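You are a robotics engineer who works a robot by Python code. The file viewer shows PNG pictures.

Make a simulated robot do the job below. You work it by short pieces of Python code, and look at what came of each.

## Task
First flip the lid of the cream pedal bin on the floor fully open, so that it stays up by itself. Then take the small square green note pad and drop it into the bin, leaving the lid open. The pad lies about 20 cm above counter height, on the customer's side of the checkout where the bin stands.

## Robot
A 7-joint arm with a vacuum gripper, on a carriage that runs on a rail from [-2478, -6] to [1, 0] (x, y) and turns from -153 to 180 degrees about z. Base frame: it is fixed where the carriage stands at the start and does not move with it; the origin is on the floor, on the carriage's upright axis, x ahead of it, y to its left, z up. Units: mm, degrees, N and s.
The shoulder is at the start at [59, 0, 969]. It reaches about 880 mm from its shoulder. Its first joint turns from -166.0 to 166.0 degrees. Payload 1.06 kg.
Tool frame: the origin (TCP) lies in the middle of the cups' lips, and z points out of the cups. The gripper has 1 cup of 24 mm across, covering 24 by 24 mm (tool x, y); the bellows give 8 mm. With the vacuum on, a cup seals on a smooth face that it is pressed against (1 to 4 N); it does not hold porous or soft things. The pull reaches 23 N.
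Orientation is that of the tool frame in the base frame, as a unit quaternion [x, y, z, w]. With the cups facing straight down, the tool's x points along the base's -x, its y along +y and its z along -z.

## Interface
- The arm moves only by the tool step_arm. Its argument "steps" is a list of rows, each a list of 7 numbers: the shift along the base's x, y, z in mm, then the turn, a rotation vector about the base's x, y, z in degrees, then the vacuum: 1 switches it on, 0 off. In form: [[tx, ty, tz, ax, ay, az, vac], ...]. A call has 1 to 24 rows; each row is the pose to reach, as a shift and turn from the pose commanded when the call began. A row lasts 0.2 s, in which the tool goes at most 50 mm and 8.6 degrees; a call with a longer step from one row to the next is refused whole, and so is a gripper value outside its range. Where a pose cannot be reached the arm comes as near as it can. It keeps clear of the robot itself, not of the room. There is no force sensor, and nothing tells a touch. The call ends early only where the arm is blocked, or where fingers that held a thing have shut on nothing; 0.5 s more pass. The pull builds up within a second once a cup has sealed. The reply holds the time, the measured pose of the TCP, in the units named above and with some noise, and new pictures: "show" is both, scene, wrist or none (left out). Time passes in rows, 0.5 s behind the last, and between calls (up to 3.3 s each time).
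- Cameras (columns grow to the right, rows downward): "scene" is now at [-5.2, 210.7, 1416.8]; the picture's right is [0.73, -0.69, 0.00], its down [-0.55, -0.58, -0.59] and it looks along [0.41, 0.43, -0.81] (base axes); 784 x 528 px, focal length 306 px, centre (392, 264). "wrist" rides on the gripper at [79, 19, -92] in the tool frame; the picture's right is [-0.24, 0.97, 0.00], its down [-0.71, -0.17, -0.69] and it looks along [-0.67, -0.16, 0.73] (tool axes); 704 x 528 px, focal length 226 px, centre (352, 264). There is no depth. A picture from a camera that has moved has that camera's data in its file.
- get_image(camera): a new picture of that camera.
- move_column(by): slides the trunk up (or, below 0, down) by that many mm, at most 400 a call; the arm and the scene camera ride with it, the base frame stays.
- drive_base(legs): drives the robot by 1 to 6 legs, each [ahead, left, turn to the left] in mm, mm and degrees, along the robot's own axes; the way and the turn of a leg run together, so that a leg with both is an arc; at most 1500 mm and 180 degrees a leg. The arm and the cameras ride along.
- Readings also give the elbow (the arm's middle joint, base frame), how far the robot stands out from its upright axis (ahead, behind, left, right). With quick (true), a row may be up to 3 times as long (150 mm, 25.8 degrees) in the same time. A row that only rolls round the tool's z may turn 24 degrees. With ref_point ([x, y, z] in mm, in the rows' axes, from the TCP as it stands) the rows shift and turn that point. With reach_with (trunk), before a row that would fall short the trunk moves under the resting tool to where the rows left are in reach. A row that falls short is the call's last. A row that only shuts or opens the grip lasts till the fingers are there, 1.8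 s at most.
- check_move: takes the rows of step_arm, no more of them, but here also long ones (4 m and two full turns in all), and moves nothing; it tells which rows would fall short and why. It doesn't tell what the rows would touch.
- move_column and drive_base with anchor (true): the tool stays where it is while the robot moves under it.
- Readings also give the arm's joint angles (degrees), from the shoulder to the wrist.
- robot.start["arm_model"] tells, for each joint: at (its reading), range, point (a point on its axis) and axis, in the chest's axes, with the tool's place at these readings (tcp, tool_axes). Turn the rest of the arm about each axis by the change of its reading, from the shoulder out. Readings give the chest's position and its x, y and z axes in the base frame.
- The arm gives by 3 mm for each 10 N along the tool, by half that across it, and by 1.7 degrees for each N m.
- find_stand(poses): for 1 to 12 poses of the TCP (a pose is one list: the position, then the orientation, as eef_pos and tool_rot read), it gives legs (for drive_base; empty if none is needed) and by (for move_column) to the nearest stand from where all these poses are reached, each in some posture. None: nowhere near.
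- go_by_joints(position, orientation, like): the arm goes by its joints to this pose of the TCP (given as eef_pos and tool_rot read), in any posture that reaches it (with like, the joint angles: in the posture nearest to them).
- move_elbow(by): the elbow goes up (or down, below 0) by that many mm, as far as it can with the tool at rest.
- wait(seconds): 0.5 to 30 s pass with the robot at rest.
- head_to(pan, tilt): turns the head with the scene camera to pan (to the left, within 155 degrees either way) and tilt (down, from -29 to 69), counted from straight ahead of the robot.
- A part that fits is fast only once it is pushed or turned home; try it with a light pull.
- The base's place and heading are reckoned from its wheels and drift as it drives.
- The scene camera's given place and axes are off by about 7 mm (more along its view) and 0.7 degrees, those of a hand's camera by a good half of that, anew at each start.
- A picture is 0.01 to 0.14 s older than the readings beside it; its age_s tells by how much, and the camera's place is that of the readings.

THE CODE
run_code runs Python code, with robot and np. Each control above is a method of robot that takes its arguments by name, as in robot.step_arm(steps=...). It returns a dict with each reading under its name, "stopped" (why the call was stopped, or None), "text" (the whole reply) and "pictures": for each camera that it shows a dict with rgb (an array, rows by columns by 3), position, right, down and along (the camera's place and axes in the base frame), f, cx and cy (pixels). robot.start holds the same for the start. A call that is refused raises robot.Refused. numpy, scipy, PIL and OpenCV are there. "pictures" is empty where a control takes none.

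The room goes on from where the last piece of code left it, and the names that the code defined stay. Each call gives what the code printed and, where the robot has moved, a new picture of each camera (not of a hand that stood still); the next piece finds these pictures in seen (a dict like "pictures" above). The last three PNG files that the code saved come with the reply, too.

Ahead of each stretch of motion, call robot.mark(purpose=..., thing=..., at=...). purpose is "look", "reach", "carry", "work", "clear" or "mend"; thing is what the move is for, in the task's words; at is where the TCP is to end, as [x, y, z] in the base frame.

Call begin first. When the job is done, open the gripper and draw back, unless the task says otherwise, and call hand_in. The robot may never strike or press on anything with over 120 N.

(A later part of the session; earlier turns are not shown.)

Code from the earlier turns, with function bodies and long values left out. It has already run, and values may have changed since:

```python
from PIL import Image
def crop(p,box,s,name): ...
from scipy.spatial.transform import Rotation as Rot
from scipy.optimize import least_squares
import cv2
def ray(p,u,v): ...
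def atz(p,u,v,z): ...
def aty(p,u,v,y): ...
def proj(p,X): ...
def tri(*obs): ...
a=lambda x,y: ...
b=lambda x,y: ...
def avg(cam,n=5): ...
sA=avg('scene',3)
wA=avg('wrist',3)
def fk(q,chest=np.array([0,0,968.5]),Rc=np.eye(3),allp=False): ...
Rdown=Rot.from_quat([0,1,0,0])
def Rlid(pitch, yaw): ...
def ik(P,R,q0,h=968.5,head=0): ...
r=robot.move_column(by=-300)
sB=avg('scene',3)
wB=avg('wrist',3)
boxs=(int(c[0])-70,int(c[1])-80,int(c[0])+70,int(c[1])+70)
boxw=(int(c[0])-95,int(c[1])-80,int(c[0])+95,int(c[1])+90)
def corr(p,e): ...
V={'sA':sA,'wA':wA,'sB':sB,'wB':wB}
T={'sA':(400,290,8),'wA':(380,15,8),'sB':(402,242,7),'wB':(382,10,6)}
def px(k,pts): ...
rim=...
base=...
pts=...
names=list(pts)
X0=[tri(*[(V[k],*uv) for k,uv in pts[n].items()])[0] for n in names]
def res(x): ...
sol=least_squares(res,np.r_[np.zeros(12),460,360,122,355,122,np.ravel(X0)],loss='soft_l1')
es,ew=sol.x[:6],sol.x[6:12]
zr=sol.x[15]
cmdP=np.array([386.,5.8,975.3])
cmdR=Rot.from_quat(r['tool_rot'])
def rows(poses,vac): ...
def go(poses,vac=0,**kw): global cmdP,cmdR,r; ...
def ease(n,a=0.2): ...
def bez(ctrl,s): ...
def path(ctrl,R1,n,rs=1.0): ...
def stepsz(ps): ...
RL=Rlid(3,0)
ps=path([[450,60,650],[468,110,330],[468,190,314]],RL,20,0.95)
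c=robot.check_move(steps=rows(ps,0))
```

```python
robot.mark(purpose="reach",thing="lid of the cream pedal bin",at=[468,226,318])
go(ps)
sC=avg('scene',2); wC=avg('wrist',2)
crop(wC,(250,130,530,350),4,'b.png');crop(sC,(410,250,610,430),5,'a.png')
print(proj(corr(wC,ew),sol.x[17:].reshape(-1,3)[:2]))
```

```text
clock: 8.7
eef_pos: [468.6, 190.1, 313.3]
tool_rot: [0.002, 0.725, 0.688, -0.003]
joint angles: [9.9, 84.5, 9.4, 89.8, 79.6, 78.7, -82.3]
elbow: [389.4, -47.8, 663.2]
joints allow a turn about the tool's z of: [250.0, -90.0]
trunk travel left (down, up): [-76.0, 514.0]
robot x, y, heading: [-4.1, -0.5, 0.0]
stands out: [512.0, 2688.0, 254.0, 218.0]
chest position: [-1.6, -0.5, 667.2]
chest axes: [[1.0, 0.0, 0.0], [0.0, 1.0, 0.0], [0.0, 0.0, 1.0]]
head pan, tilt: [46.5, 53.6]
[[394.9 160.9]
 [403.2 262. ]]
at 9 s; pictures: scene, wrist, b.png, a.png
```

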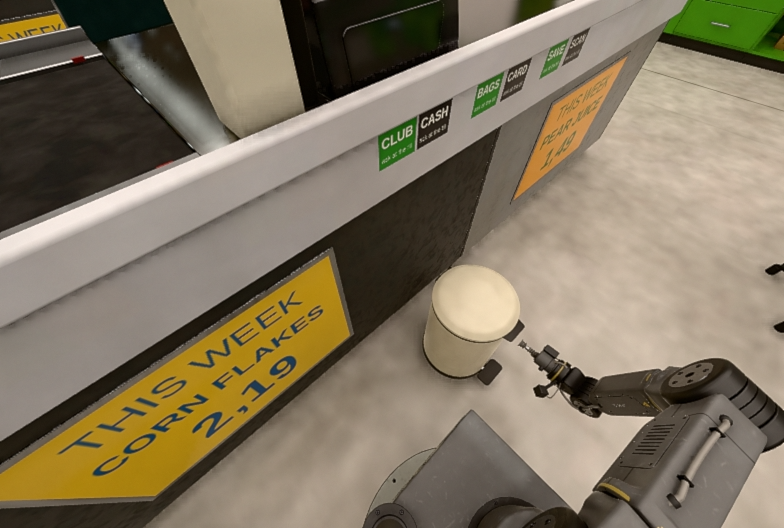

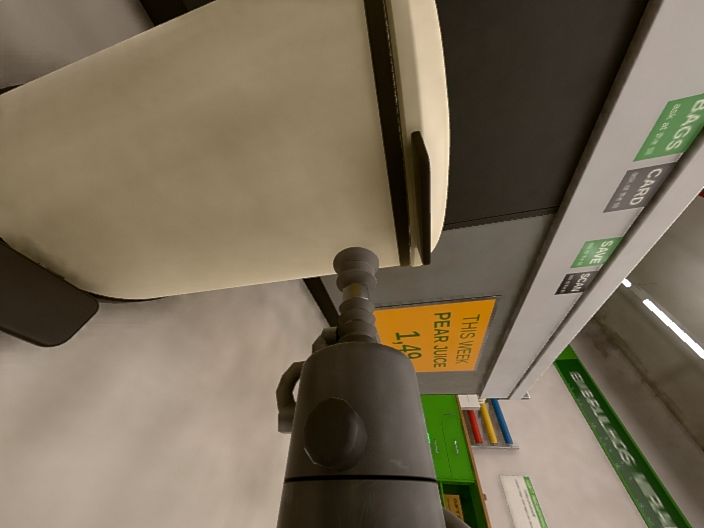

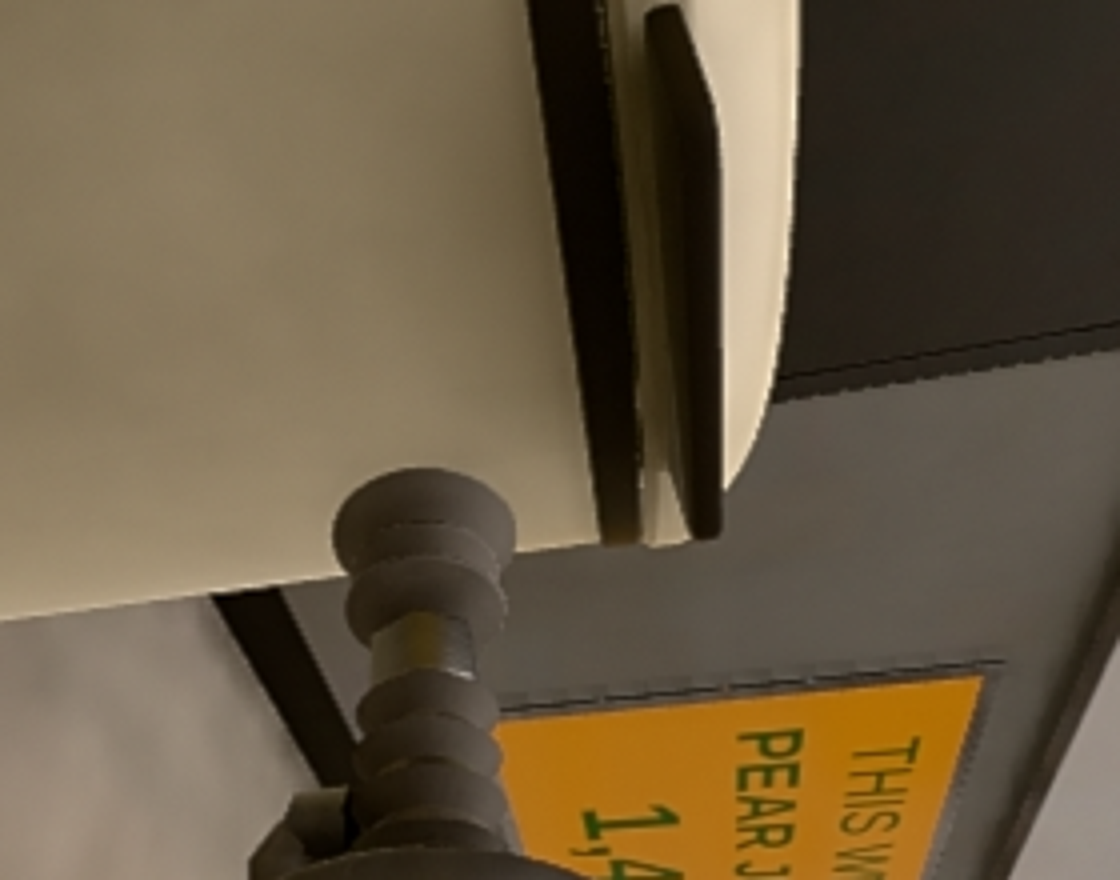

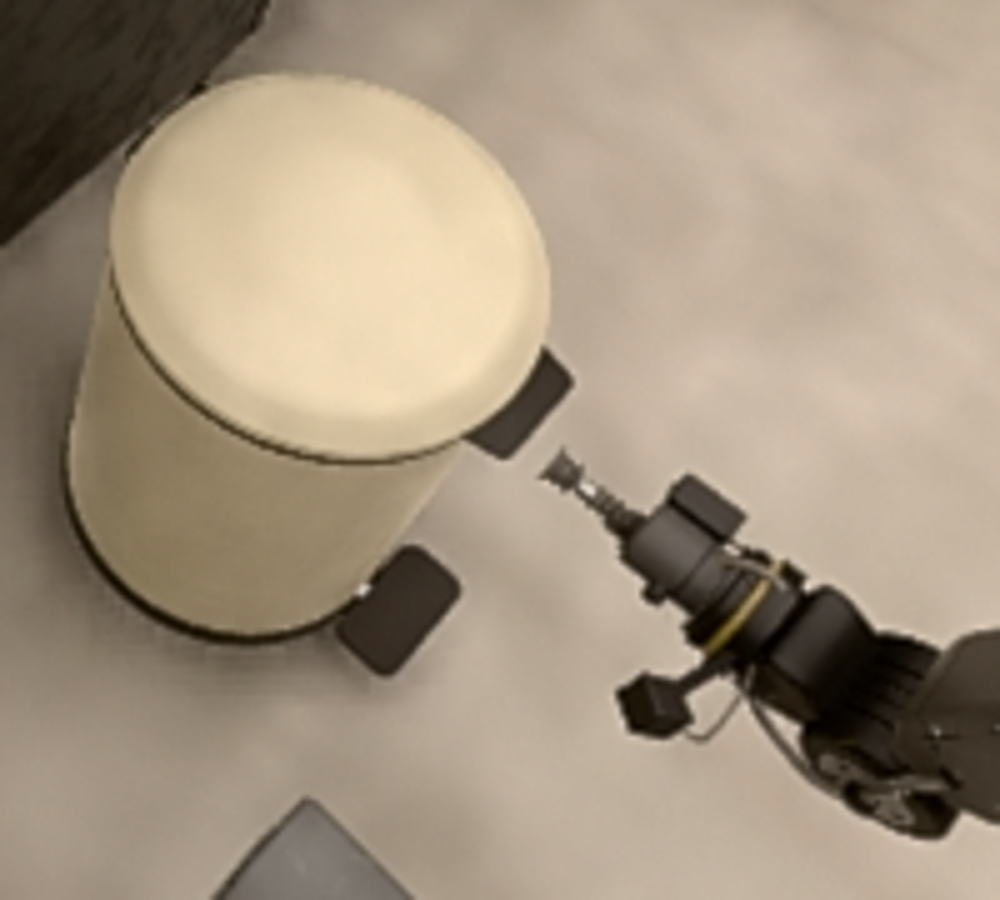

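```python
V.update(sC=sC,wC=wC);T.update(sC=(410,250,5),wC=(250,130,4))
pts['tab1'].update(sC=px('sC',(505,461)),wC=px('wC',(706,118)))
pts['tab2'].update(sC=px('sC',(575,382)),wC=px('wC',(708,542)))
tcpC=np.array(r['eef_pos'])
for n in ['post1','post2','post3']: pts.pop(n)
names=list(pts)
def res2(x):
    return np.r_[res(x),(proj(corr(sC,x[:6]),tcpC)-px('sC',(551,463)))/0.4,(proj(corr(wC,x[6:12]),tcpC)-px('wC',(424,531)))/np.array([0.7,1.5])]
sol=least_squares(res2,sol.x[:17+3*len(names)],loss='soft_l1')
np.set_printoptions(precision=2)
print(sol.x[:6],sol.x[6:12],sol.x[12:17],np.std(sol.fun),sol.fun[-4:])
for n,X in zip(names,sol.x[17:].reshape(-1,3)):print(n,X)
es,ew=sol.x[:6],sol.x[6:12]
zr=sol.x[15]
print([atz(corr(sA,es),*px('sA',u),zr+8) for u in [(208,272),(305,183)]],[atz(corr(sB,es),*px('sB',u),zr+8) for u in [(232,272),(340,177)]])
from PIL import ImageDraw
def overlay(p,curves,box,s,name):
    im=Image.fromarray(p['rgb']).crop(box); im=im.resize((im.width*s,im.height*s),Image.BICUBIC);d=ImageDraw.Draw(im)
    for C,col in zip(curves,['red','cyan','magenta','yellow','lime','blue']*4):
        C=np.array(C,float).reshape(-1,3);C=C[(C-p['position'])@p['along']>10]
        for u in (proj(p,C)-box[:2])*s: d.ellipse([u[0]-1.5,u[1]-1.5,u[0]+1.5,u[1]+1.5],fill=col)
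    im.save(name)
def circ(cx,cy,R,z,n=90): t=np.linspace(0,2*np.pi,n);return np.stack([cx+R*np.cos(t),cy+R*np.sin(t),z+0*t],1)
cx,cy,rr=sol.x[12:15]
overlay(corr(wC,ew),[circ(cx,cy,rr,zr),circ(cx,cy,sol.x[16],0),sol.x[17:29],tcpC+Rot.from_quat(r['tool_rot']).apply(circ(0,0,12,0,30))],(0,0,500,400),3,'b.png')
```

```text
[  2.73   2.77 -19.9   -0.2   -0.06   0.01] [-1.66 -3.75  2.3  -0.15 -0.33  0.12] [463.65 352.09 126.54 349.05 125.52] 0.715903804166974 [-0.18  0.43  0.18 -0.03]
tab1 [429.38 206.77 353.6 ]
tab2 [495.49 207.08 352.33]
ped1 [416.02 177.82  32.98]
ped2 [510.59 177.25  28.9 ]
cash1 [393.34 554.61 773.27]
[array([426.22, 475.19, 357.05]), array([495.03, 474.64, 357.05])] [array([427.35, 474.95, 357.05]), array([499.82, 475.52, 357.05])]
at 9 s; pictures: b.png
```

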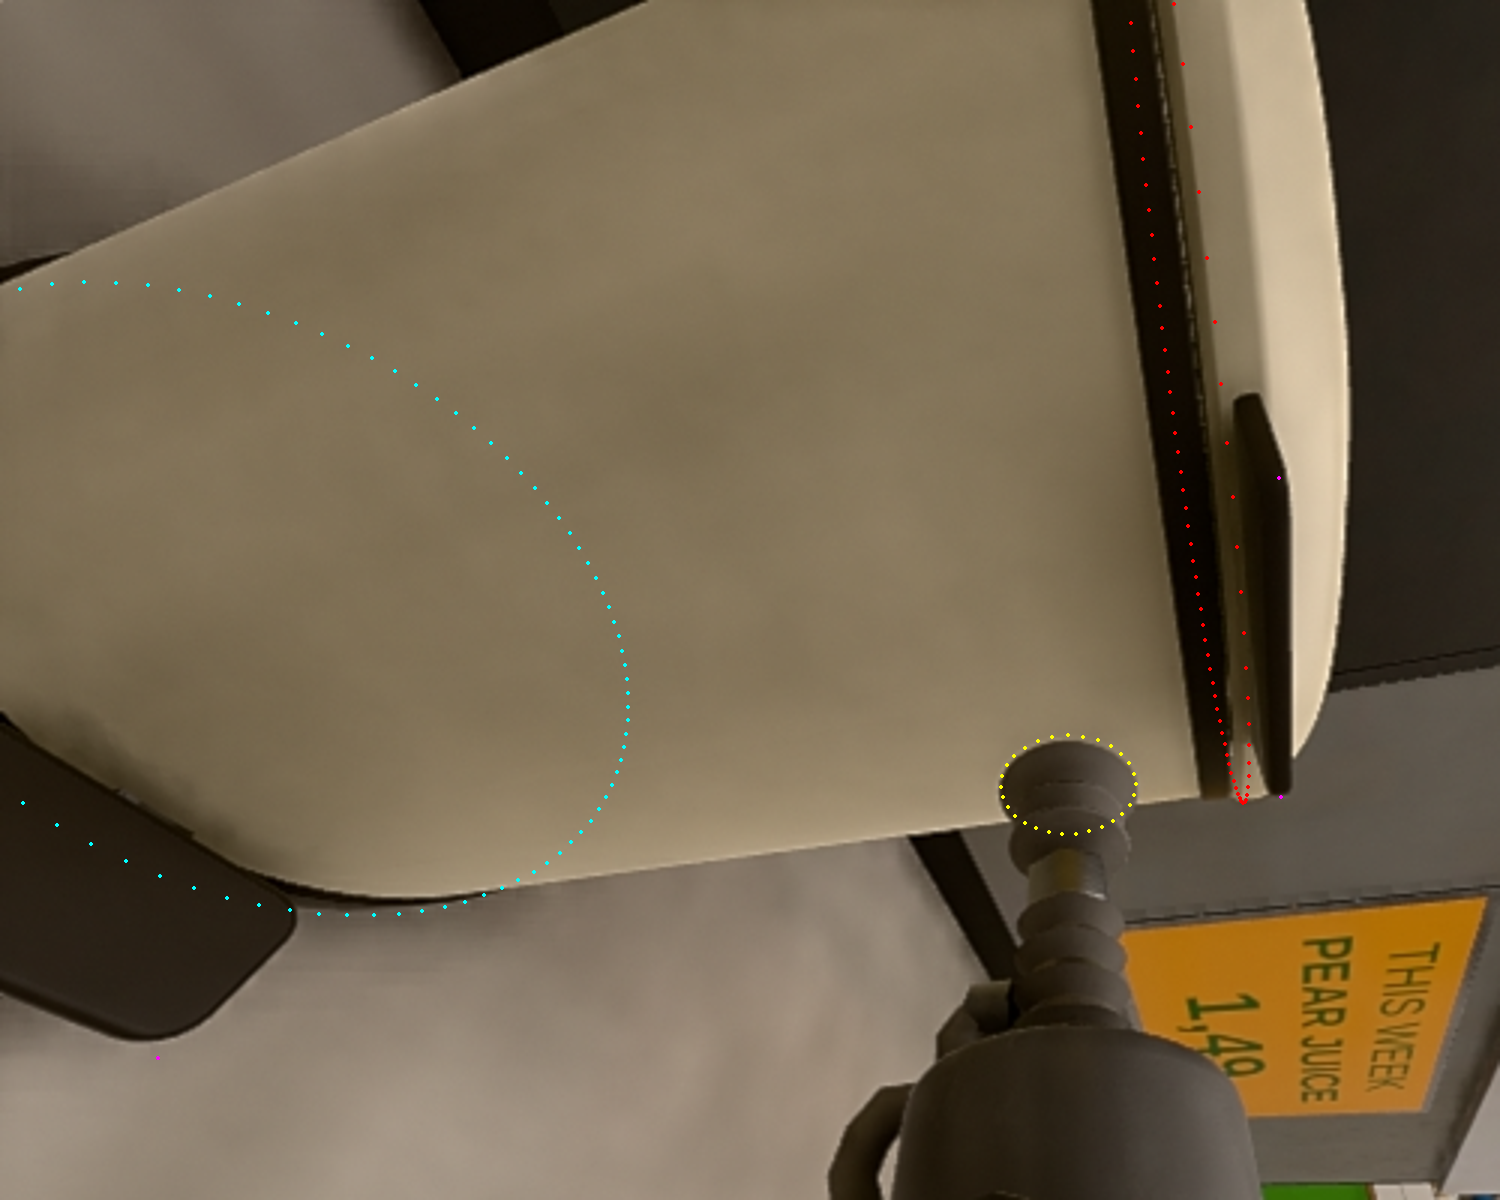

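```python
np.set_printoptions(precision=1)
H=np.array([478.,352.])
def arcP(th,rad): 
    t=np.radians(th);return np.array([463,H[0]-rad*np.cos(t),H[1]+rad*np.sin(t)-12])
ps=[(np.array(p,float),RL) for p in ([466.5,200,316],[464.5,213,321],[463,219.5,330])]+[(arcP(th,258),RL) for th in (0,3,7,12,18,24,30,36,41.5,45)]
print(stepsz(ps));print(robot.check_move(steps=rows(ps,0))['text'])
robot.mark(purpose="work",thing="lid of the cream pedal bin",at=[float(x) for x in arcP(95,258)])
go(ps)
sD=avg('scene',2); wD=avg('wrist',2)
crop(wD,(230,130,510,350),4,'b.png');crop(sD,(410,200,610,400),5,'a.png')
```

```text
(np.float64(27.005353421359068), np.float64(2.5281093288881654e-17))
every row is in reach
clock: 11.7
eef_pos: [462.2, 295.6, 520.8]
tool_rot: [0.002, 0.726, 0.688, -0.003]
joint angles: [5.9, 53.0, 21.9, 112.8, 91.8, 68.2, -74.6]
elbow: [343.0, -19.3, 841.4]
joints allow a turn about the tool's z of: [240.0, -90.0]
trunk travel left (down, up): [-76.0, 514.0]
robot x, y, heading: [-4.1, -0.5, 0.0]
stands out: [511.0, 2688.0, 297.0, 219.0]
chest position: [-0.2, 0.3, 668.4]
chest axes: [[1.0, 0.0, -0.0001], [0.0, 1.0, 0.0], [0.0001, 0.0, 1.0]]
head pan, tilt: [46.5, 53.6]
at 12 s; pictures: scene, wrist, b.png, a.png
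```

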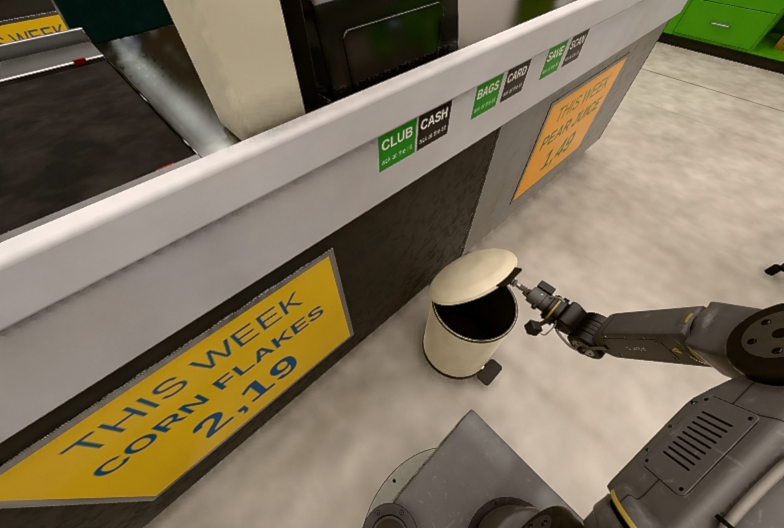

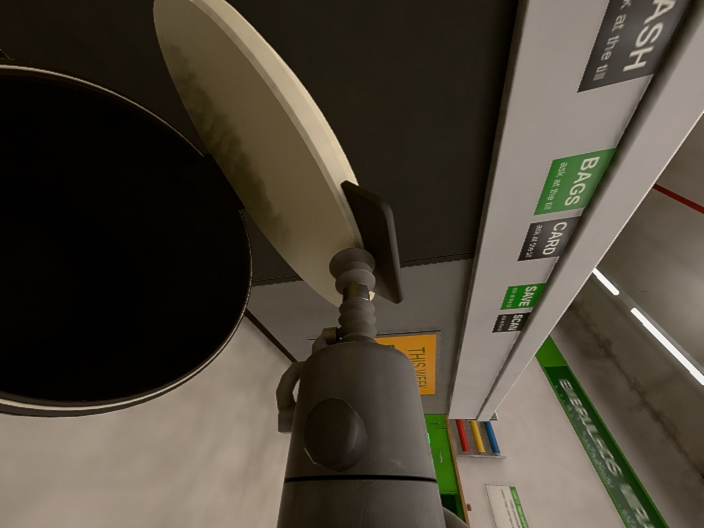

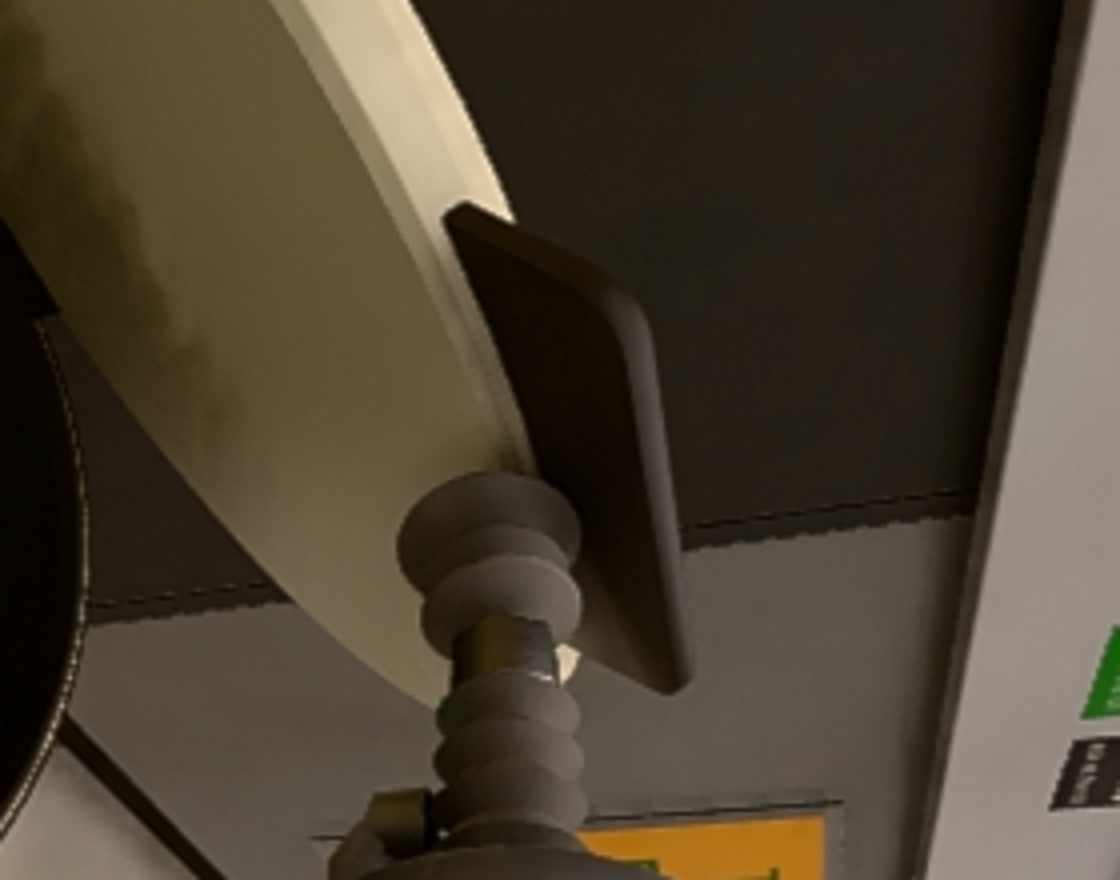

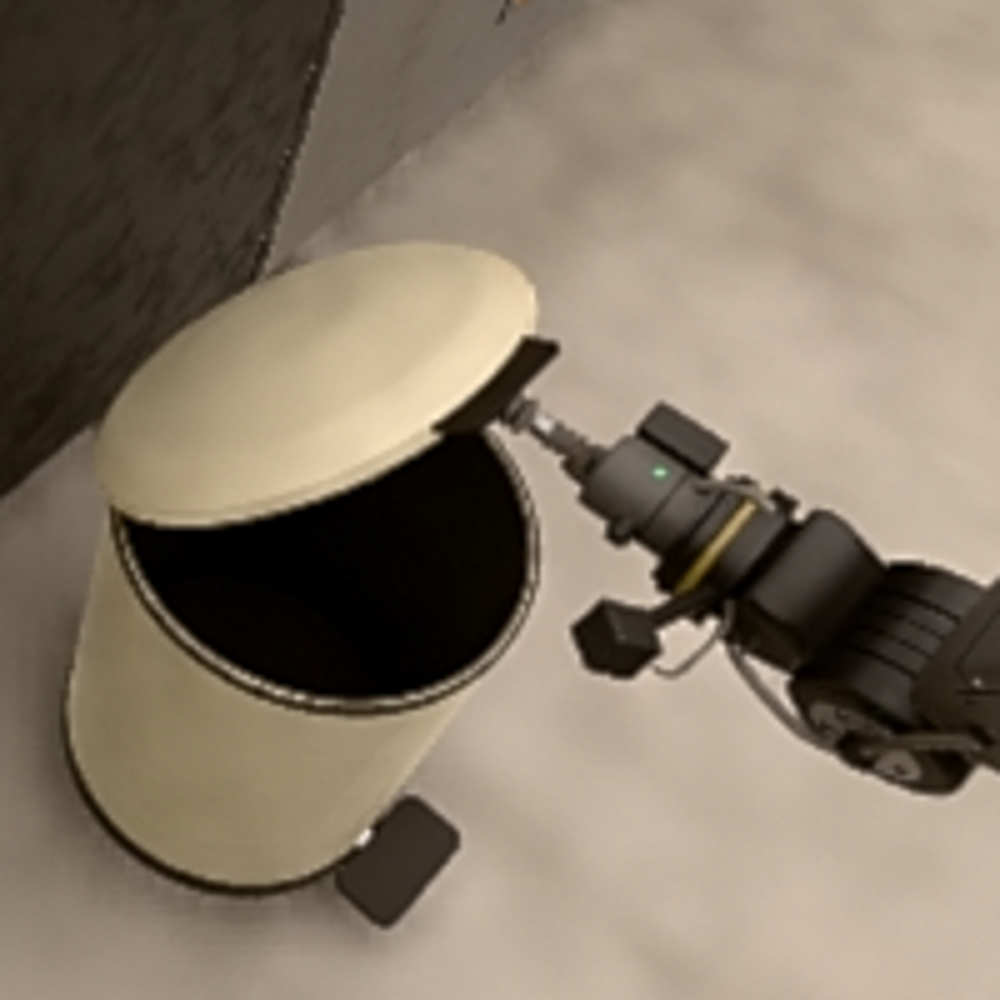

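```python
T.update(sD=(410,200,5),wD=(230,130,4))
def atx(p,u,v,x):
    o,d=ray(p,u,v); return o+d*(x-o[0])/d[0]
w=corr(wD,ew);s=corr(sD,es)
print(tri((w,*px('wD',(632,292))),(s,*px('sD',(480,424)))),tri((w,*px('wD',(686,698))),(s,*px('sD',(559,344)))))
print(atx(w,*px('wD',(632,292)),429.4),atx(w,*px('wD',(686,698)),495.5),atx(w,*px('wD',(455,210)),429.4))
print('hinge',atx(w,209,154,427),atx(w,244,208,498))
g=dict(w);g['rgb']=(255*(wD['rgb']/255.)**0.5).astype(np.uint8)
def lid(th,H,R=126,dz=0):
    C=circ(cx,cy,R,350+dz);h=np.array([0,H[0],H[1]]);return Rot.from_euler('x',-th,degrees=True).apply(C-h)+h
overlay(g,[circ(cx,cy,rr,zr),lid(44,[482,352]),],(0,0,450,440),3,'b.png')
```

```text
(array([429.9, 290.8, 543. ]), [array([0.5, 0.7]), array([-0.1,  0.1])]) (array([497.1, 290.4, 541.2]), [array([-0.6, -1.1]), array([ 0.3, -0. ])])
[429.4 290.6 542.8] [495.5 288.4 541.5] [429.4 319.6 521.8]
hinge [427.  478.  344.2] [498.  473.8 347.4]
at 12 s; pictures: b.png
```

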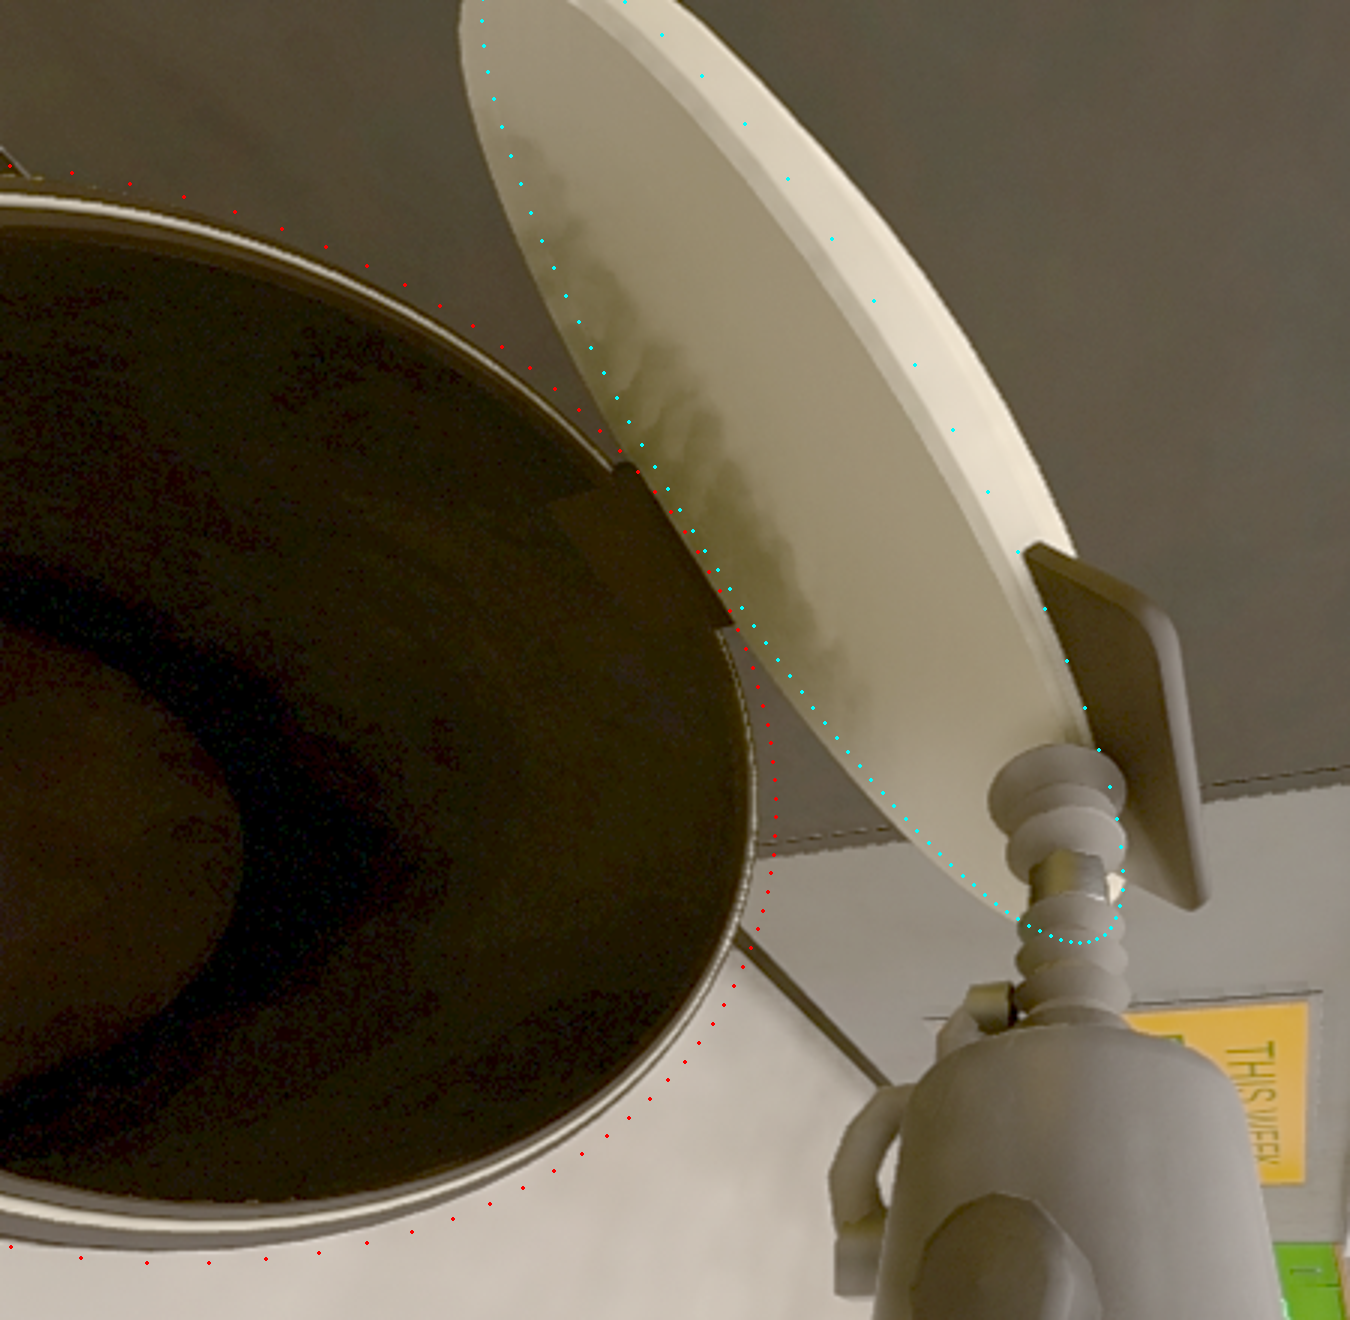

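```python
H=np.array([476.,345.])
ps=[(arcP(th,260.5),RL) for th in (49.5,55,61,67,73,78.5,83,86.5,89.5,91.5,93)]
print(stepsz(ps));print(robot.check_move(steps=rows(ps,0))['text'])
robot.mark(purpose="work",thing="lid of the cream pedal bin",at=[float(x) for x in ps[-1][0]])
go(ps)
sE=avg('scene',2); wE=avg('wrist',2)
crop(wE,(130,30,510,350),3,'b.png');crop(sE,(370,170,570,400),5,'a.png')
```

```text
(np.float64(27.26703320257378), np.float64(0.0))
every row is in reach
clock: 14.2
eef_pos: [463.1, 491.5, 593.5]
tool_rot: [0.001, 0.726, 0.688, -0.003]
joint angles: [-11.5, 52.8, 32.2, 97.5, 105.7, 50.5, -67.4]
elbow: [336.6, 75.1, 844.9]
joints allow a turn about the tool's z of: [240.0, -110.0]
trunk travel left (down, up): [-76.0, 514.0]
robot x, y, heading: [-4.1, -0.5, 0.0]
stands out: [516.0, 2688.0, 491.0, 218.0]
chest position: [-0.2, 0.3, 668.4]
chest axes: [[1.0, 0.0, 0.0], [0.0, 1.0, 0.0], [0.0, 0.0, 1.0]]
head pan, tilt: [46.5, 53.6]
at 14 s; pictures: scene, wrist, b.png, a.png
```

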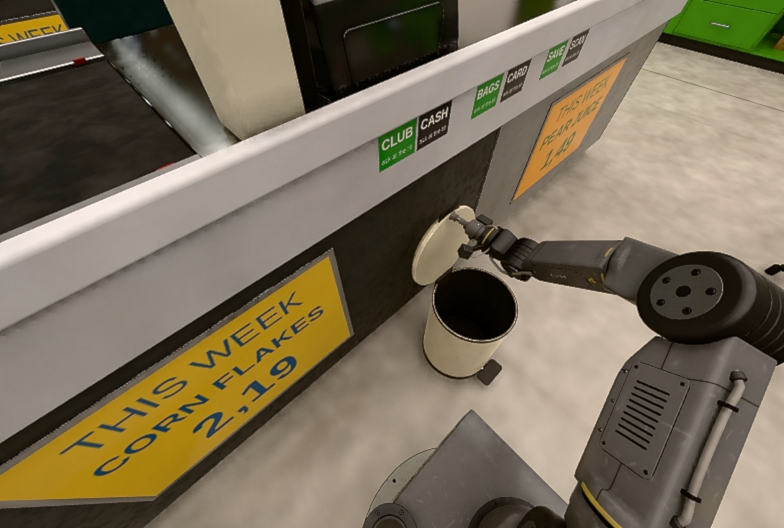

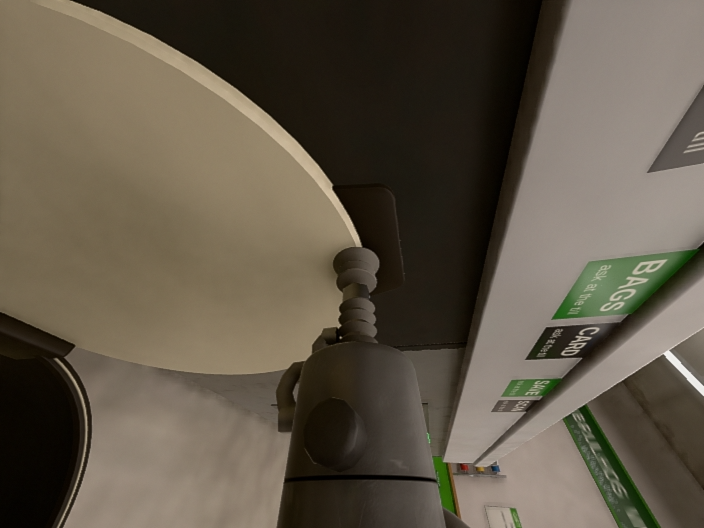

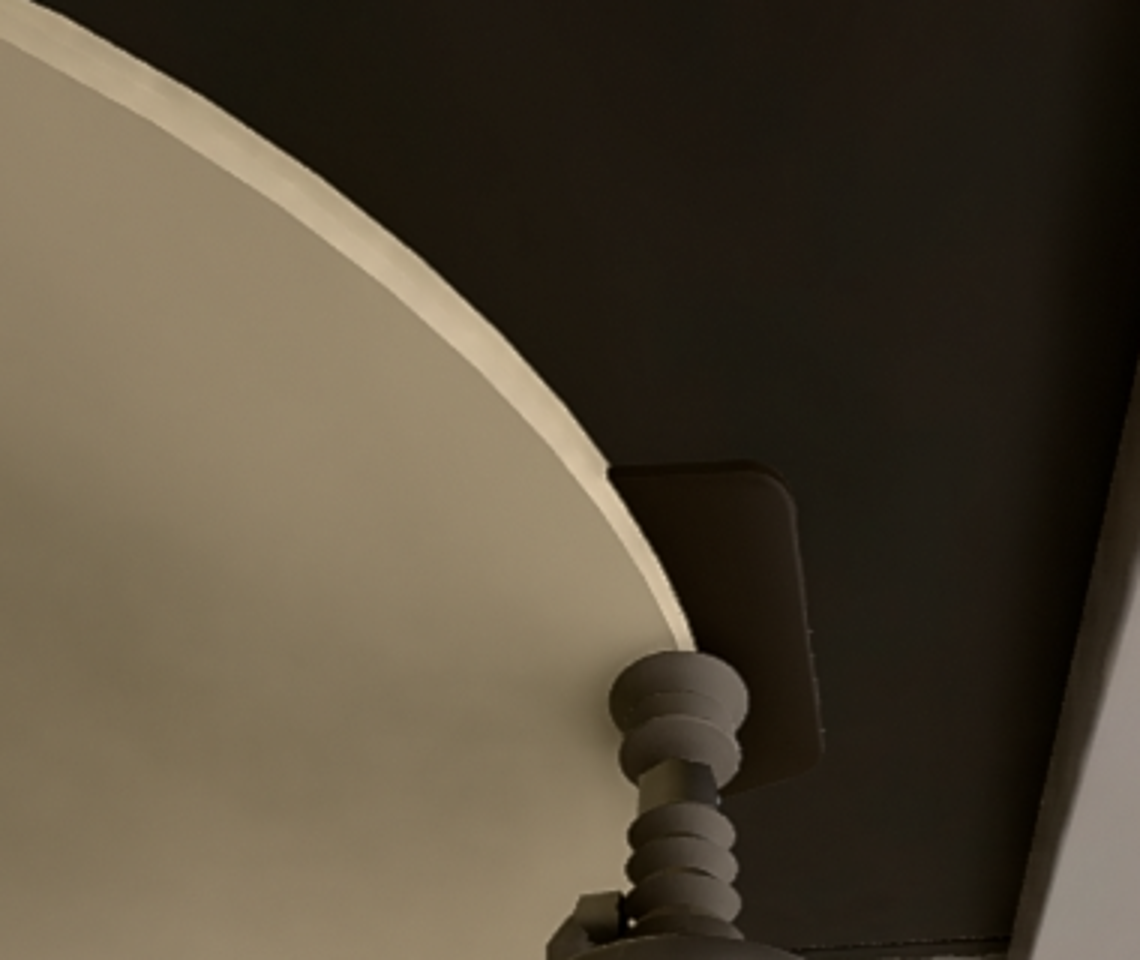

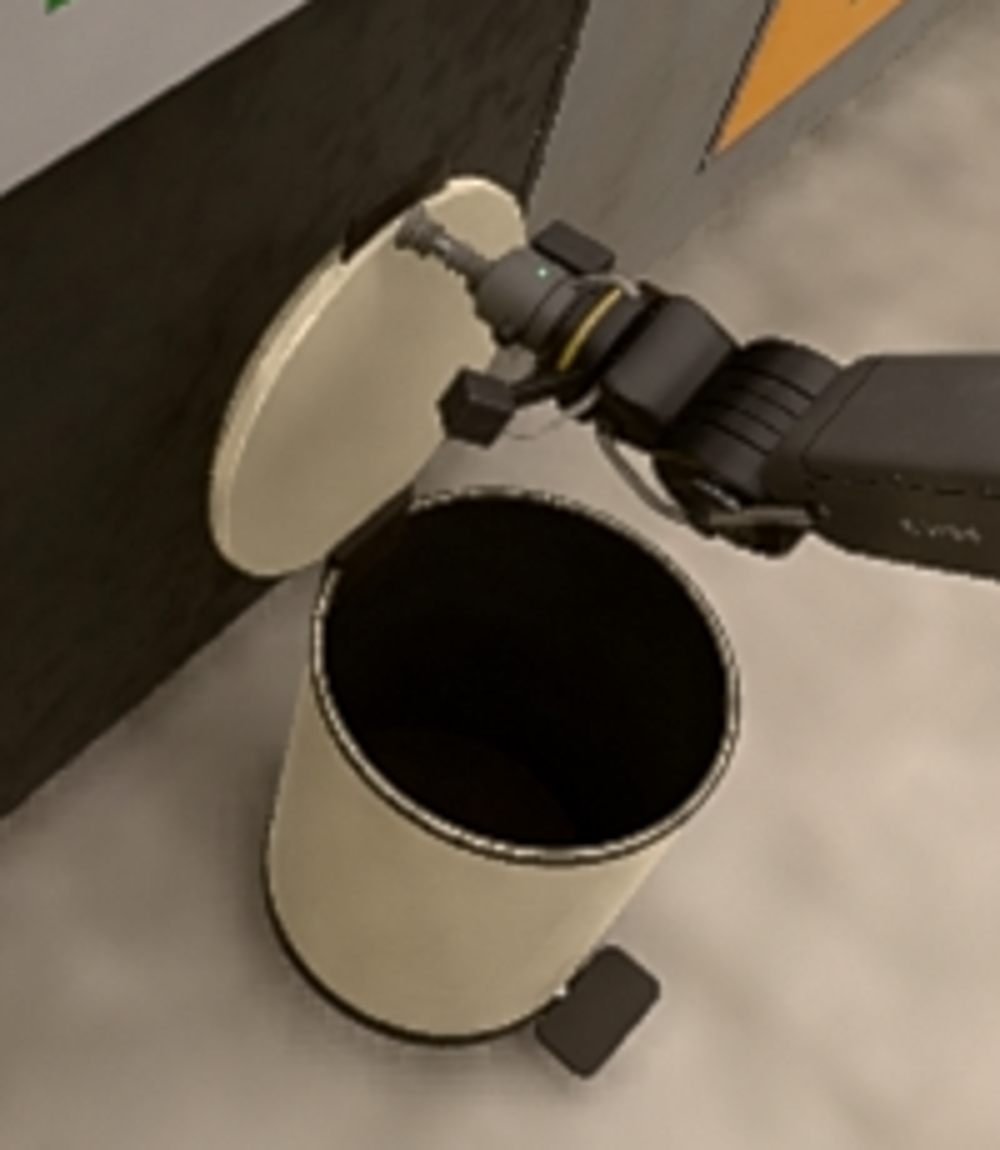

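```python
T.update(wE=(130,30,3))
w=corr(wE,ew)
for u,x in (((792,470),429.4),((826,762),495.5),((610,474),429.4)):
    X=atx(w,*px('wE',u),x);print(X,np.degrees(np.arctan2(X[2]-H[1],H[0]-X[1])),np.hypot(X[2]-H[1],H[0]-X[1]))
g=robot.get_image(camera='wrist');print(g['text'])
w2=g['pictures']['wrist']
d=np.abs(w2['rgb'].astype(int)-wE['rgb']).sum(2);Image.fromarray(np.clip(d*3,0,255).astype(np.uint8)).save('a.png')
```

```text
[429.4 497.7 617.7] 94.53926288672999 273.5703689802187
[495.5 499.  617. ] 94.831748827474 272.93794658605043
[429.4 509.7 588.8] 97.86561568228962 246.1543955624404
taken
at 14 s; pictures: a.png
```

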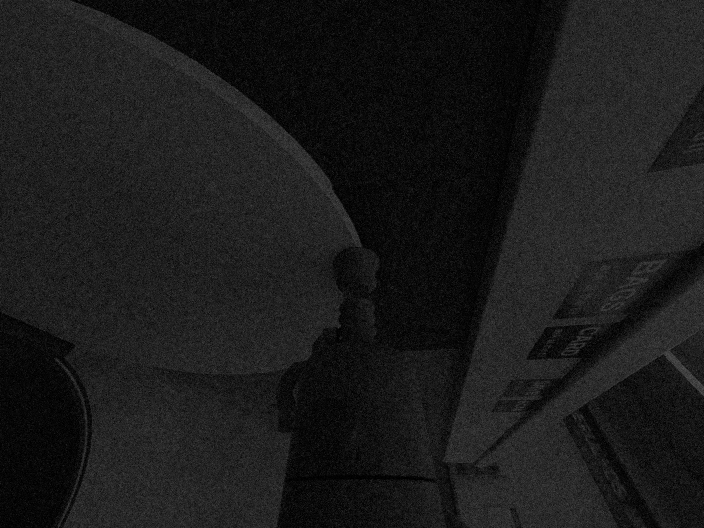

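```python
def shift(pa,pb,box):
    x0,y0,x1,y1=box
    A=cv2.cvtColor(pa['rgb'],cv2.COLOR_RGB2GRAY).astype(np.float32)[y0:y1,x0:x1];B=cv2.cvtColor(pb['rgb'],cv2.COLOR_RGB2GRAY).astype(np.float32)[y0:y1,x0:x1]
    _,M=cv2.findTransformECC(A,B,np.eye(2,3,dtype=np.float32),cv2.MOTION_TRANSLATION,(3,100,1e-6),None,3);return np.round(M[:,2],2).tolist()
def binchk(s): print('rim',shift(sE,s,(428,310,520,348)),'foot',shift(sE,s,(418,350,508,390)),'ref',shift(sE,s,(370,90,460,175)))
ps=[(arcP(th,260.5),RL) for th in (94.5,96,97.5,98.5)]
robot.mark(purpose="work",thing="lid of the cream pedal bin",at=[float(x) for x in ps[-1][0]])
go(ps)
sF=avg('scene',2); wF=avg('wrist',2);binchk(sF)
crop(wF,(130,30,510,350),3,'b.png');crop(sF,(370,170,570,400),5,'a.png')
```

```text
clock: 15.5
eef_pos: [463.6, 513.5, 591.3]
tool_rot: [0.002, 0.726, 0.687, -0.001]
joint angles: [-14.0, 54.7, 32.5, 94.0, 106.5, 48.4, -67.1]
elbow: [334.6, 90.0, 836.9]
joints allow a turn about the tool's z of: [240.0, -110.0]
trunk travel left (down, up): [-76.0, 514.0]
robot x, y, heading: [-4.1, -0.5, 0.0]
stands out: [516.0, 2688.0, 506.0, 219.0]
chest position: [-0.3, 0.1, 668.4]
chest axes: [[1.0, 0.0, 0.0002], [0.0, 1.0, 0.0004], [-0.0002, -0.0004, 1.0]]
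head pan, tilt: [46.5, 53.6]
rim [-2.3399999141693115, -2.880000114440918] foot [0.05000000074505806, -0.47999998927116394] ref [-0.12999999523162842, 0.10000000149011612]
at 15 s; pictures: scene, wrist, b.png, a.png
```

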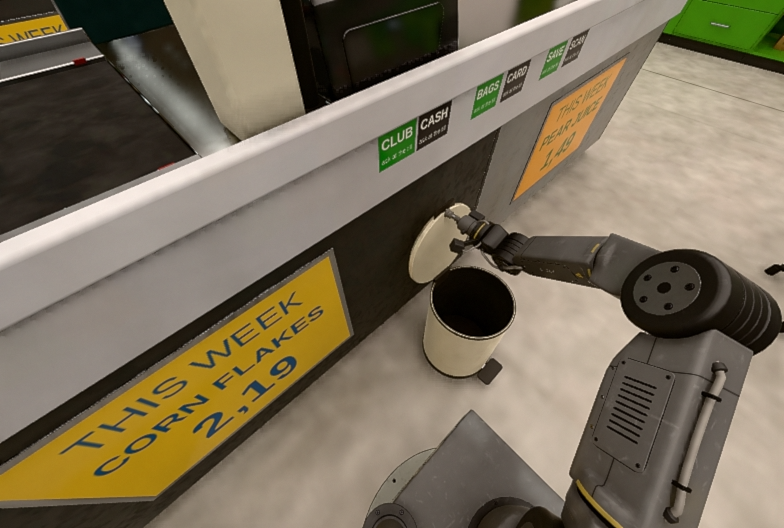

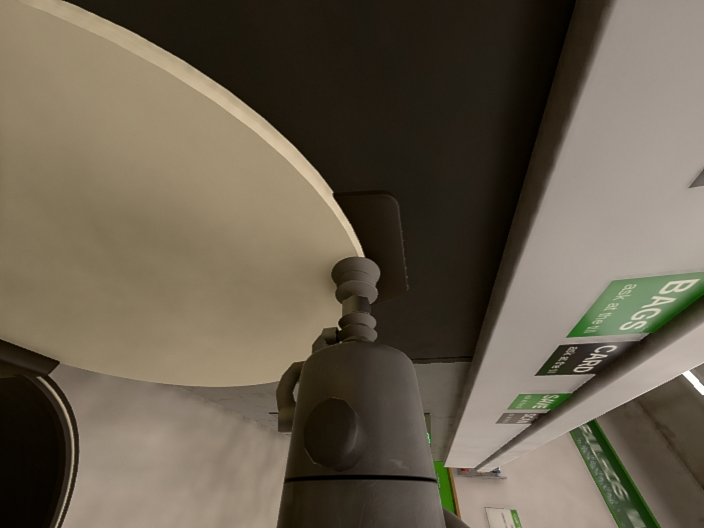

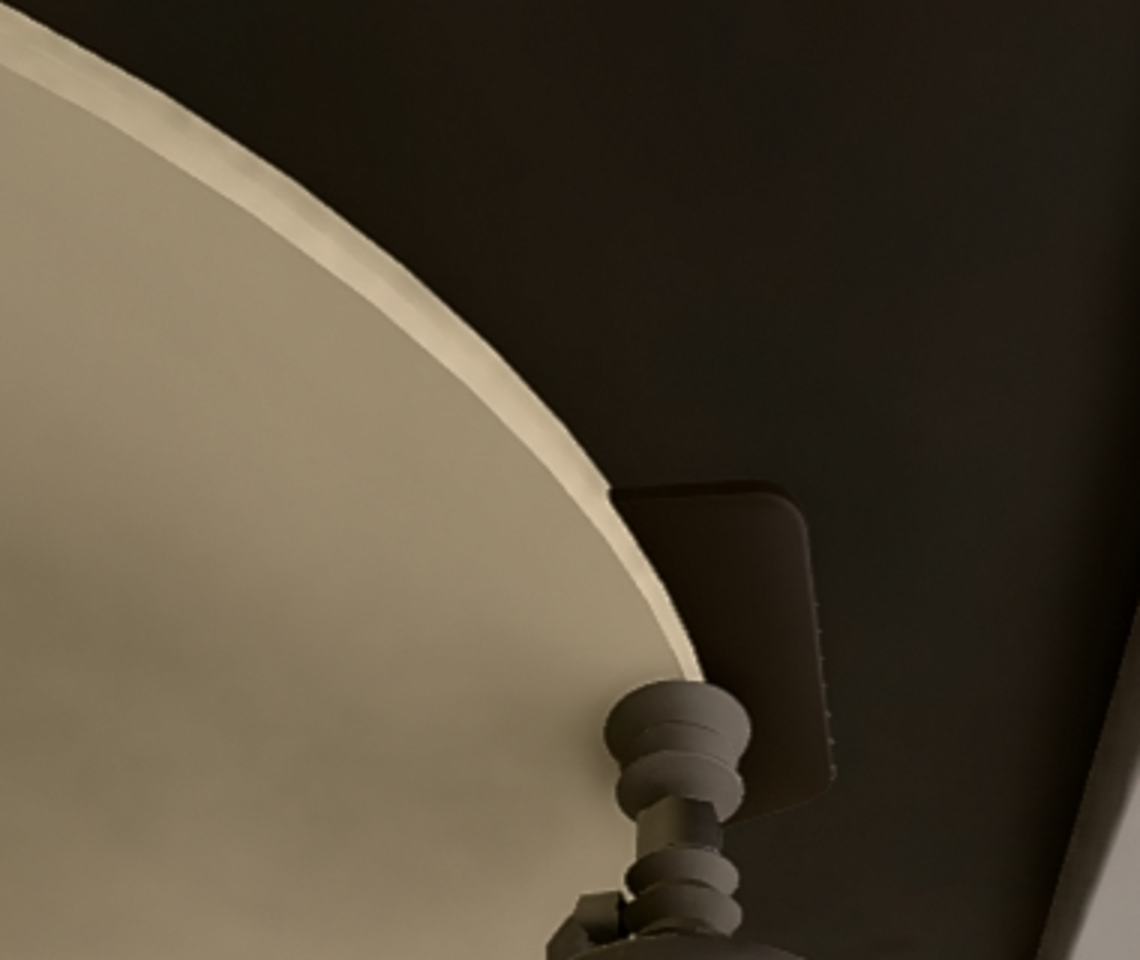

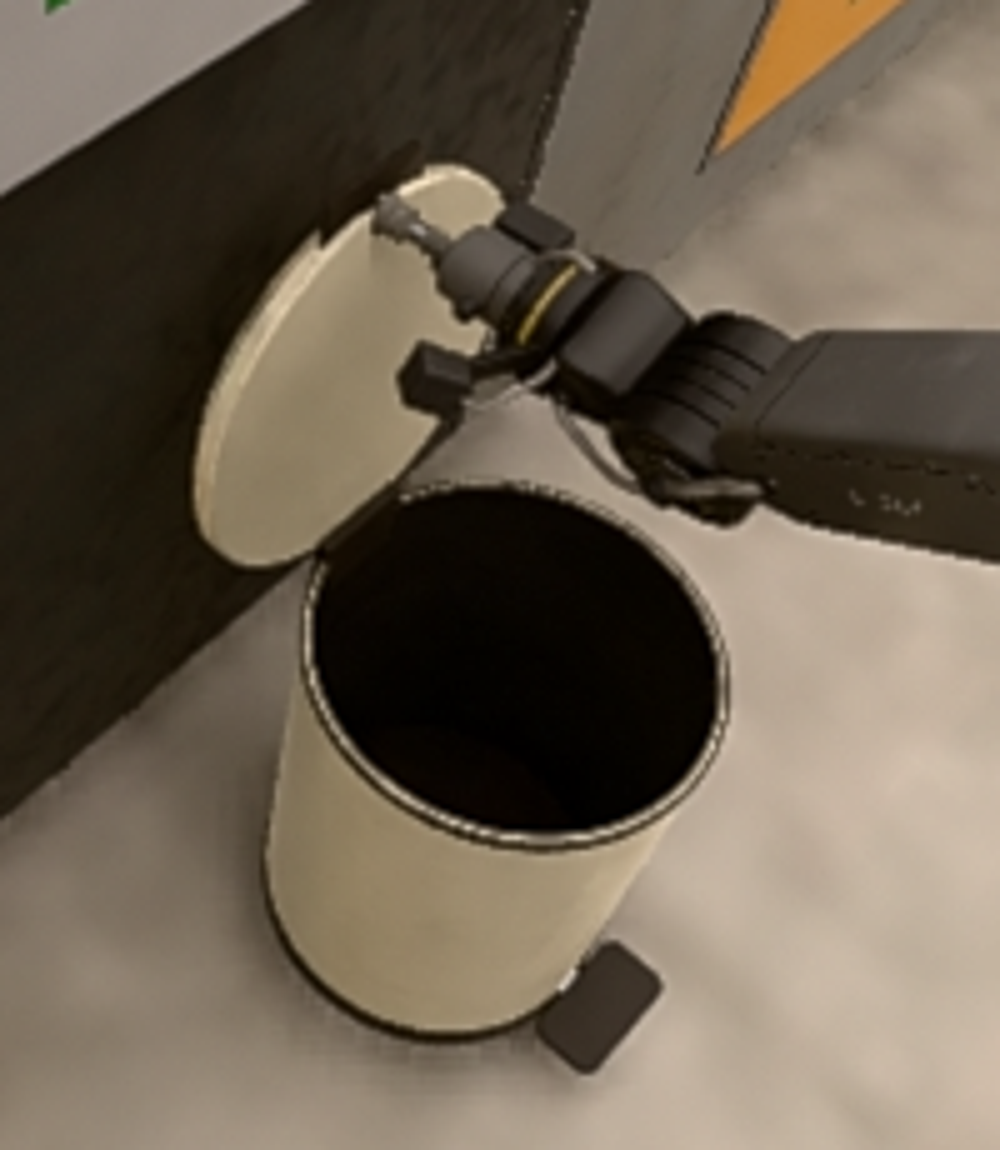

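```python
P1=cmdP.copy()
slow=[(P1+np.array([0,-d,0.1*d]),RL) for d in (4,8,11.5,15,18.5,22.5,29)]
Rt=Rot.from_euler('z',25,degrees=True)*Rdown
keep=cmdP.copy();cmdP=slow[-1][0]
rest=path([[460,380,600],[415,198,730]],Rt,15);cmdP=keep
ps=slow+rest
print(stepsz(ps));c=robot.check_move(steps=rows(ps,0));print(c['text'])
if 'every row' in c['text']:
    robot.mark(purpose="clear",thing="lid of the cream pedal bin",at=[415,198,730])
    go(ps)
    sG=avg('scene',2); wG=avg('wrist',2)
    crop(sG,(370,170,570,400),5,'a.png')
    try: binchk(sG)
    except Exception as e: print(e)
```

```text
(np.float64(27.136943024770943), np.float64(7.485494051945897))
every row is in reach
clock: 20.2
eef_pos: [416.4, 198.6, 730.3]
tool_rot: [-0.215, 0.977, 0.002, 0.001]
joint angles: [-23.7, 4.9, 5.7, 102.3, -0.4, 72.7, 4.7]
elbow: [117.9, 29.9, 996.0]
joints allow a turn about the tool's z of: [170.0, -170.0]
trunk travel left (down, up): [-76.0, 514.0]
robot x, y, heading: [-4.1, -0.5, 0.0]
stands out: [469.0, 2688.0, 254.0, 218.0]
chest position: [-0.2, 0.3, 668.3]
chest axes: [[1.0, 0.0, 0.0], [0.0, 1.0, 0.0], [0.0, 0.0, 1.0]]
head pan, tilt: [46.5, 53.6]
rim [-0.019999999552965164, -0.20000000298023224] foot [0.009999999776482582, -0.07000000029802322] ref [0.009999999776482582, -0.05999999865889549]
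at 20 s; pictures: scene, wrist, a.png
```

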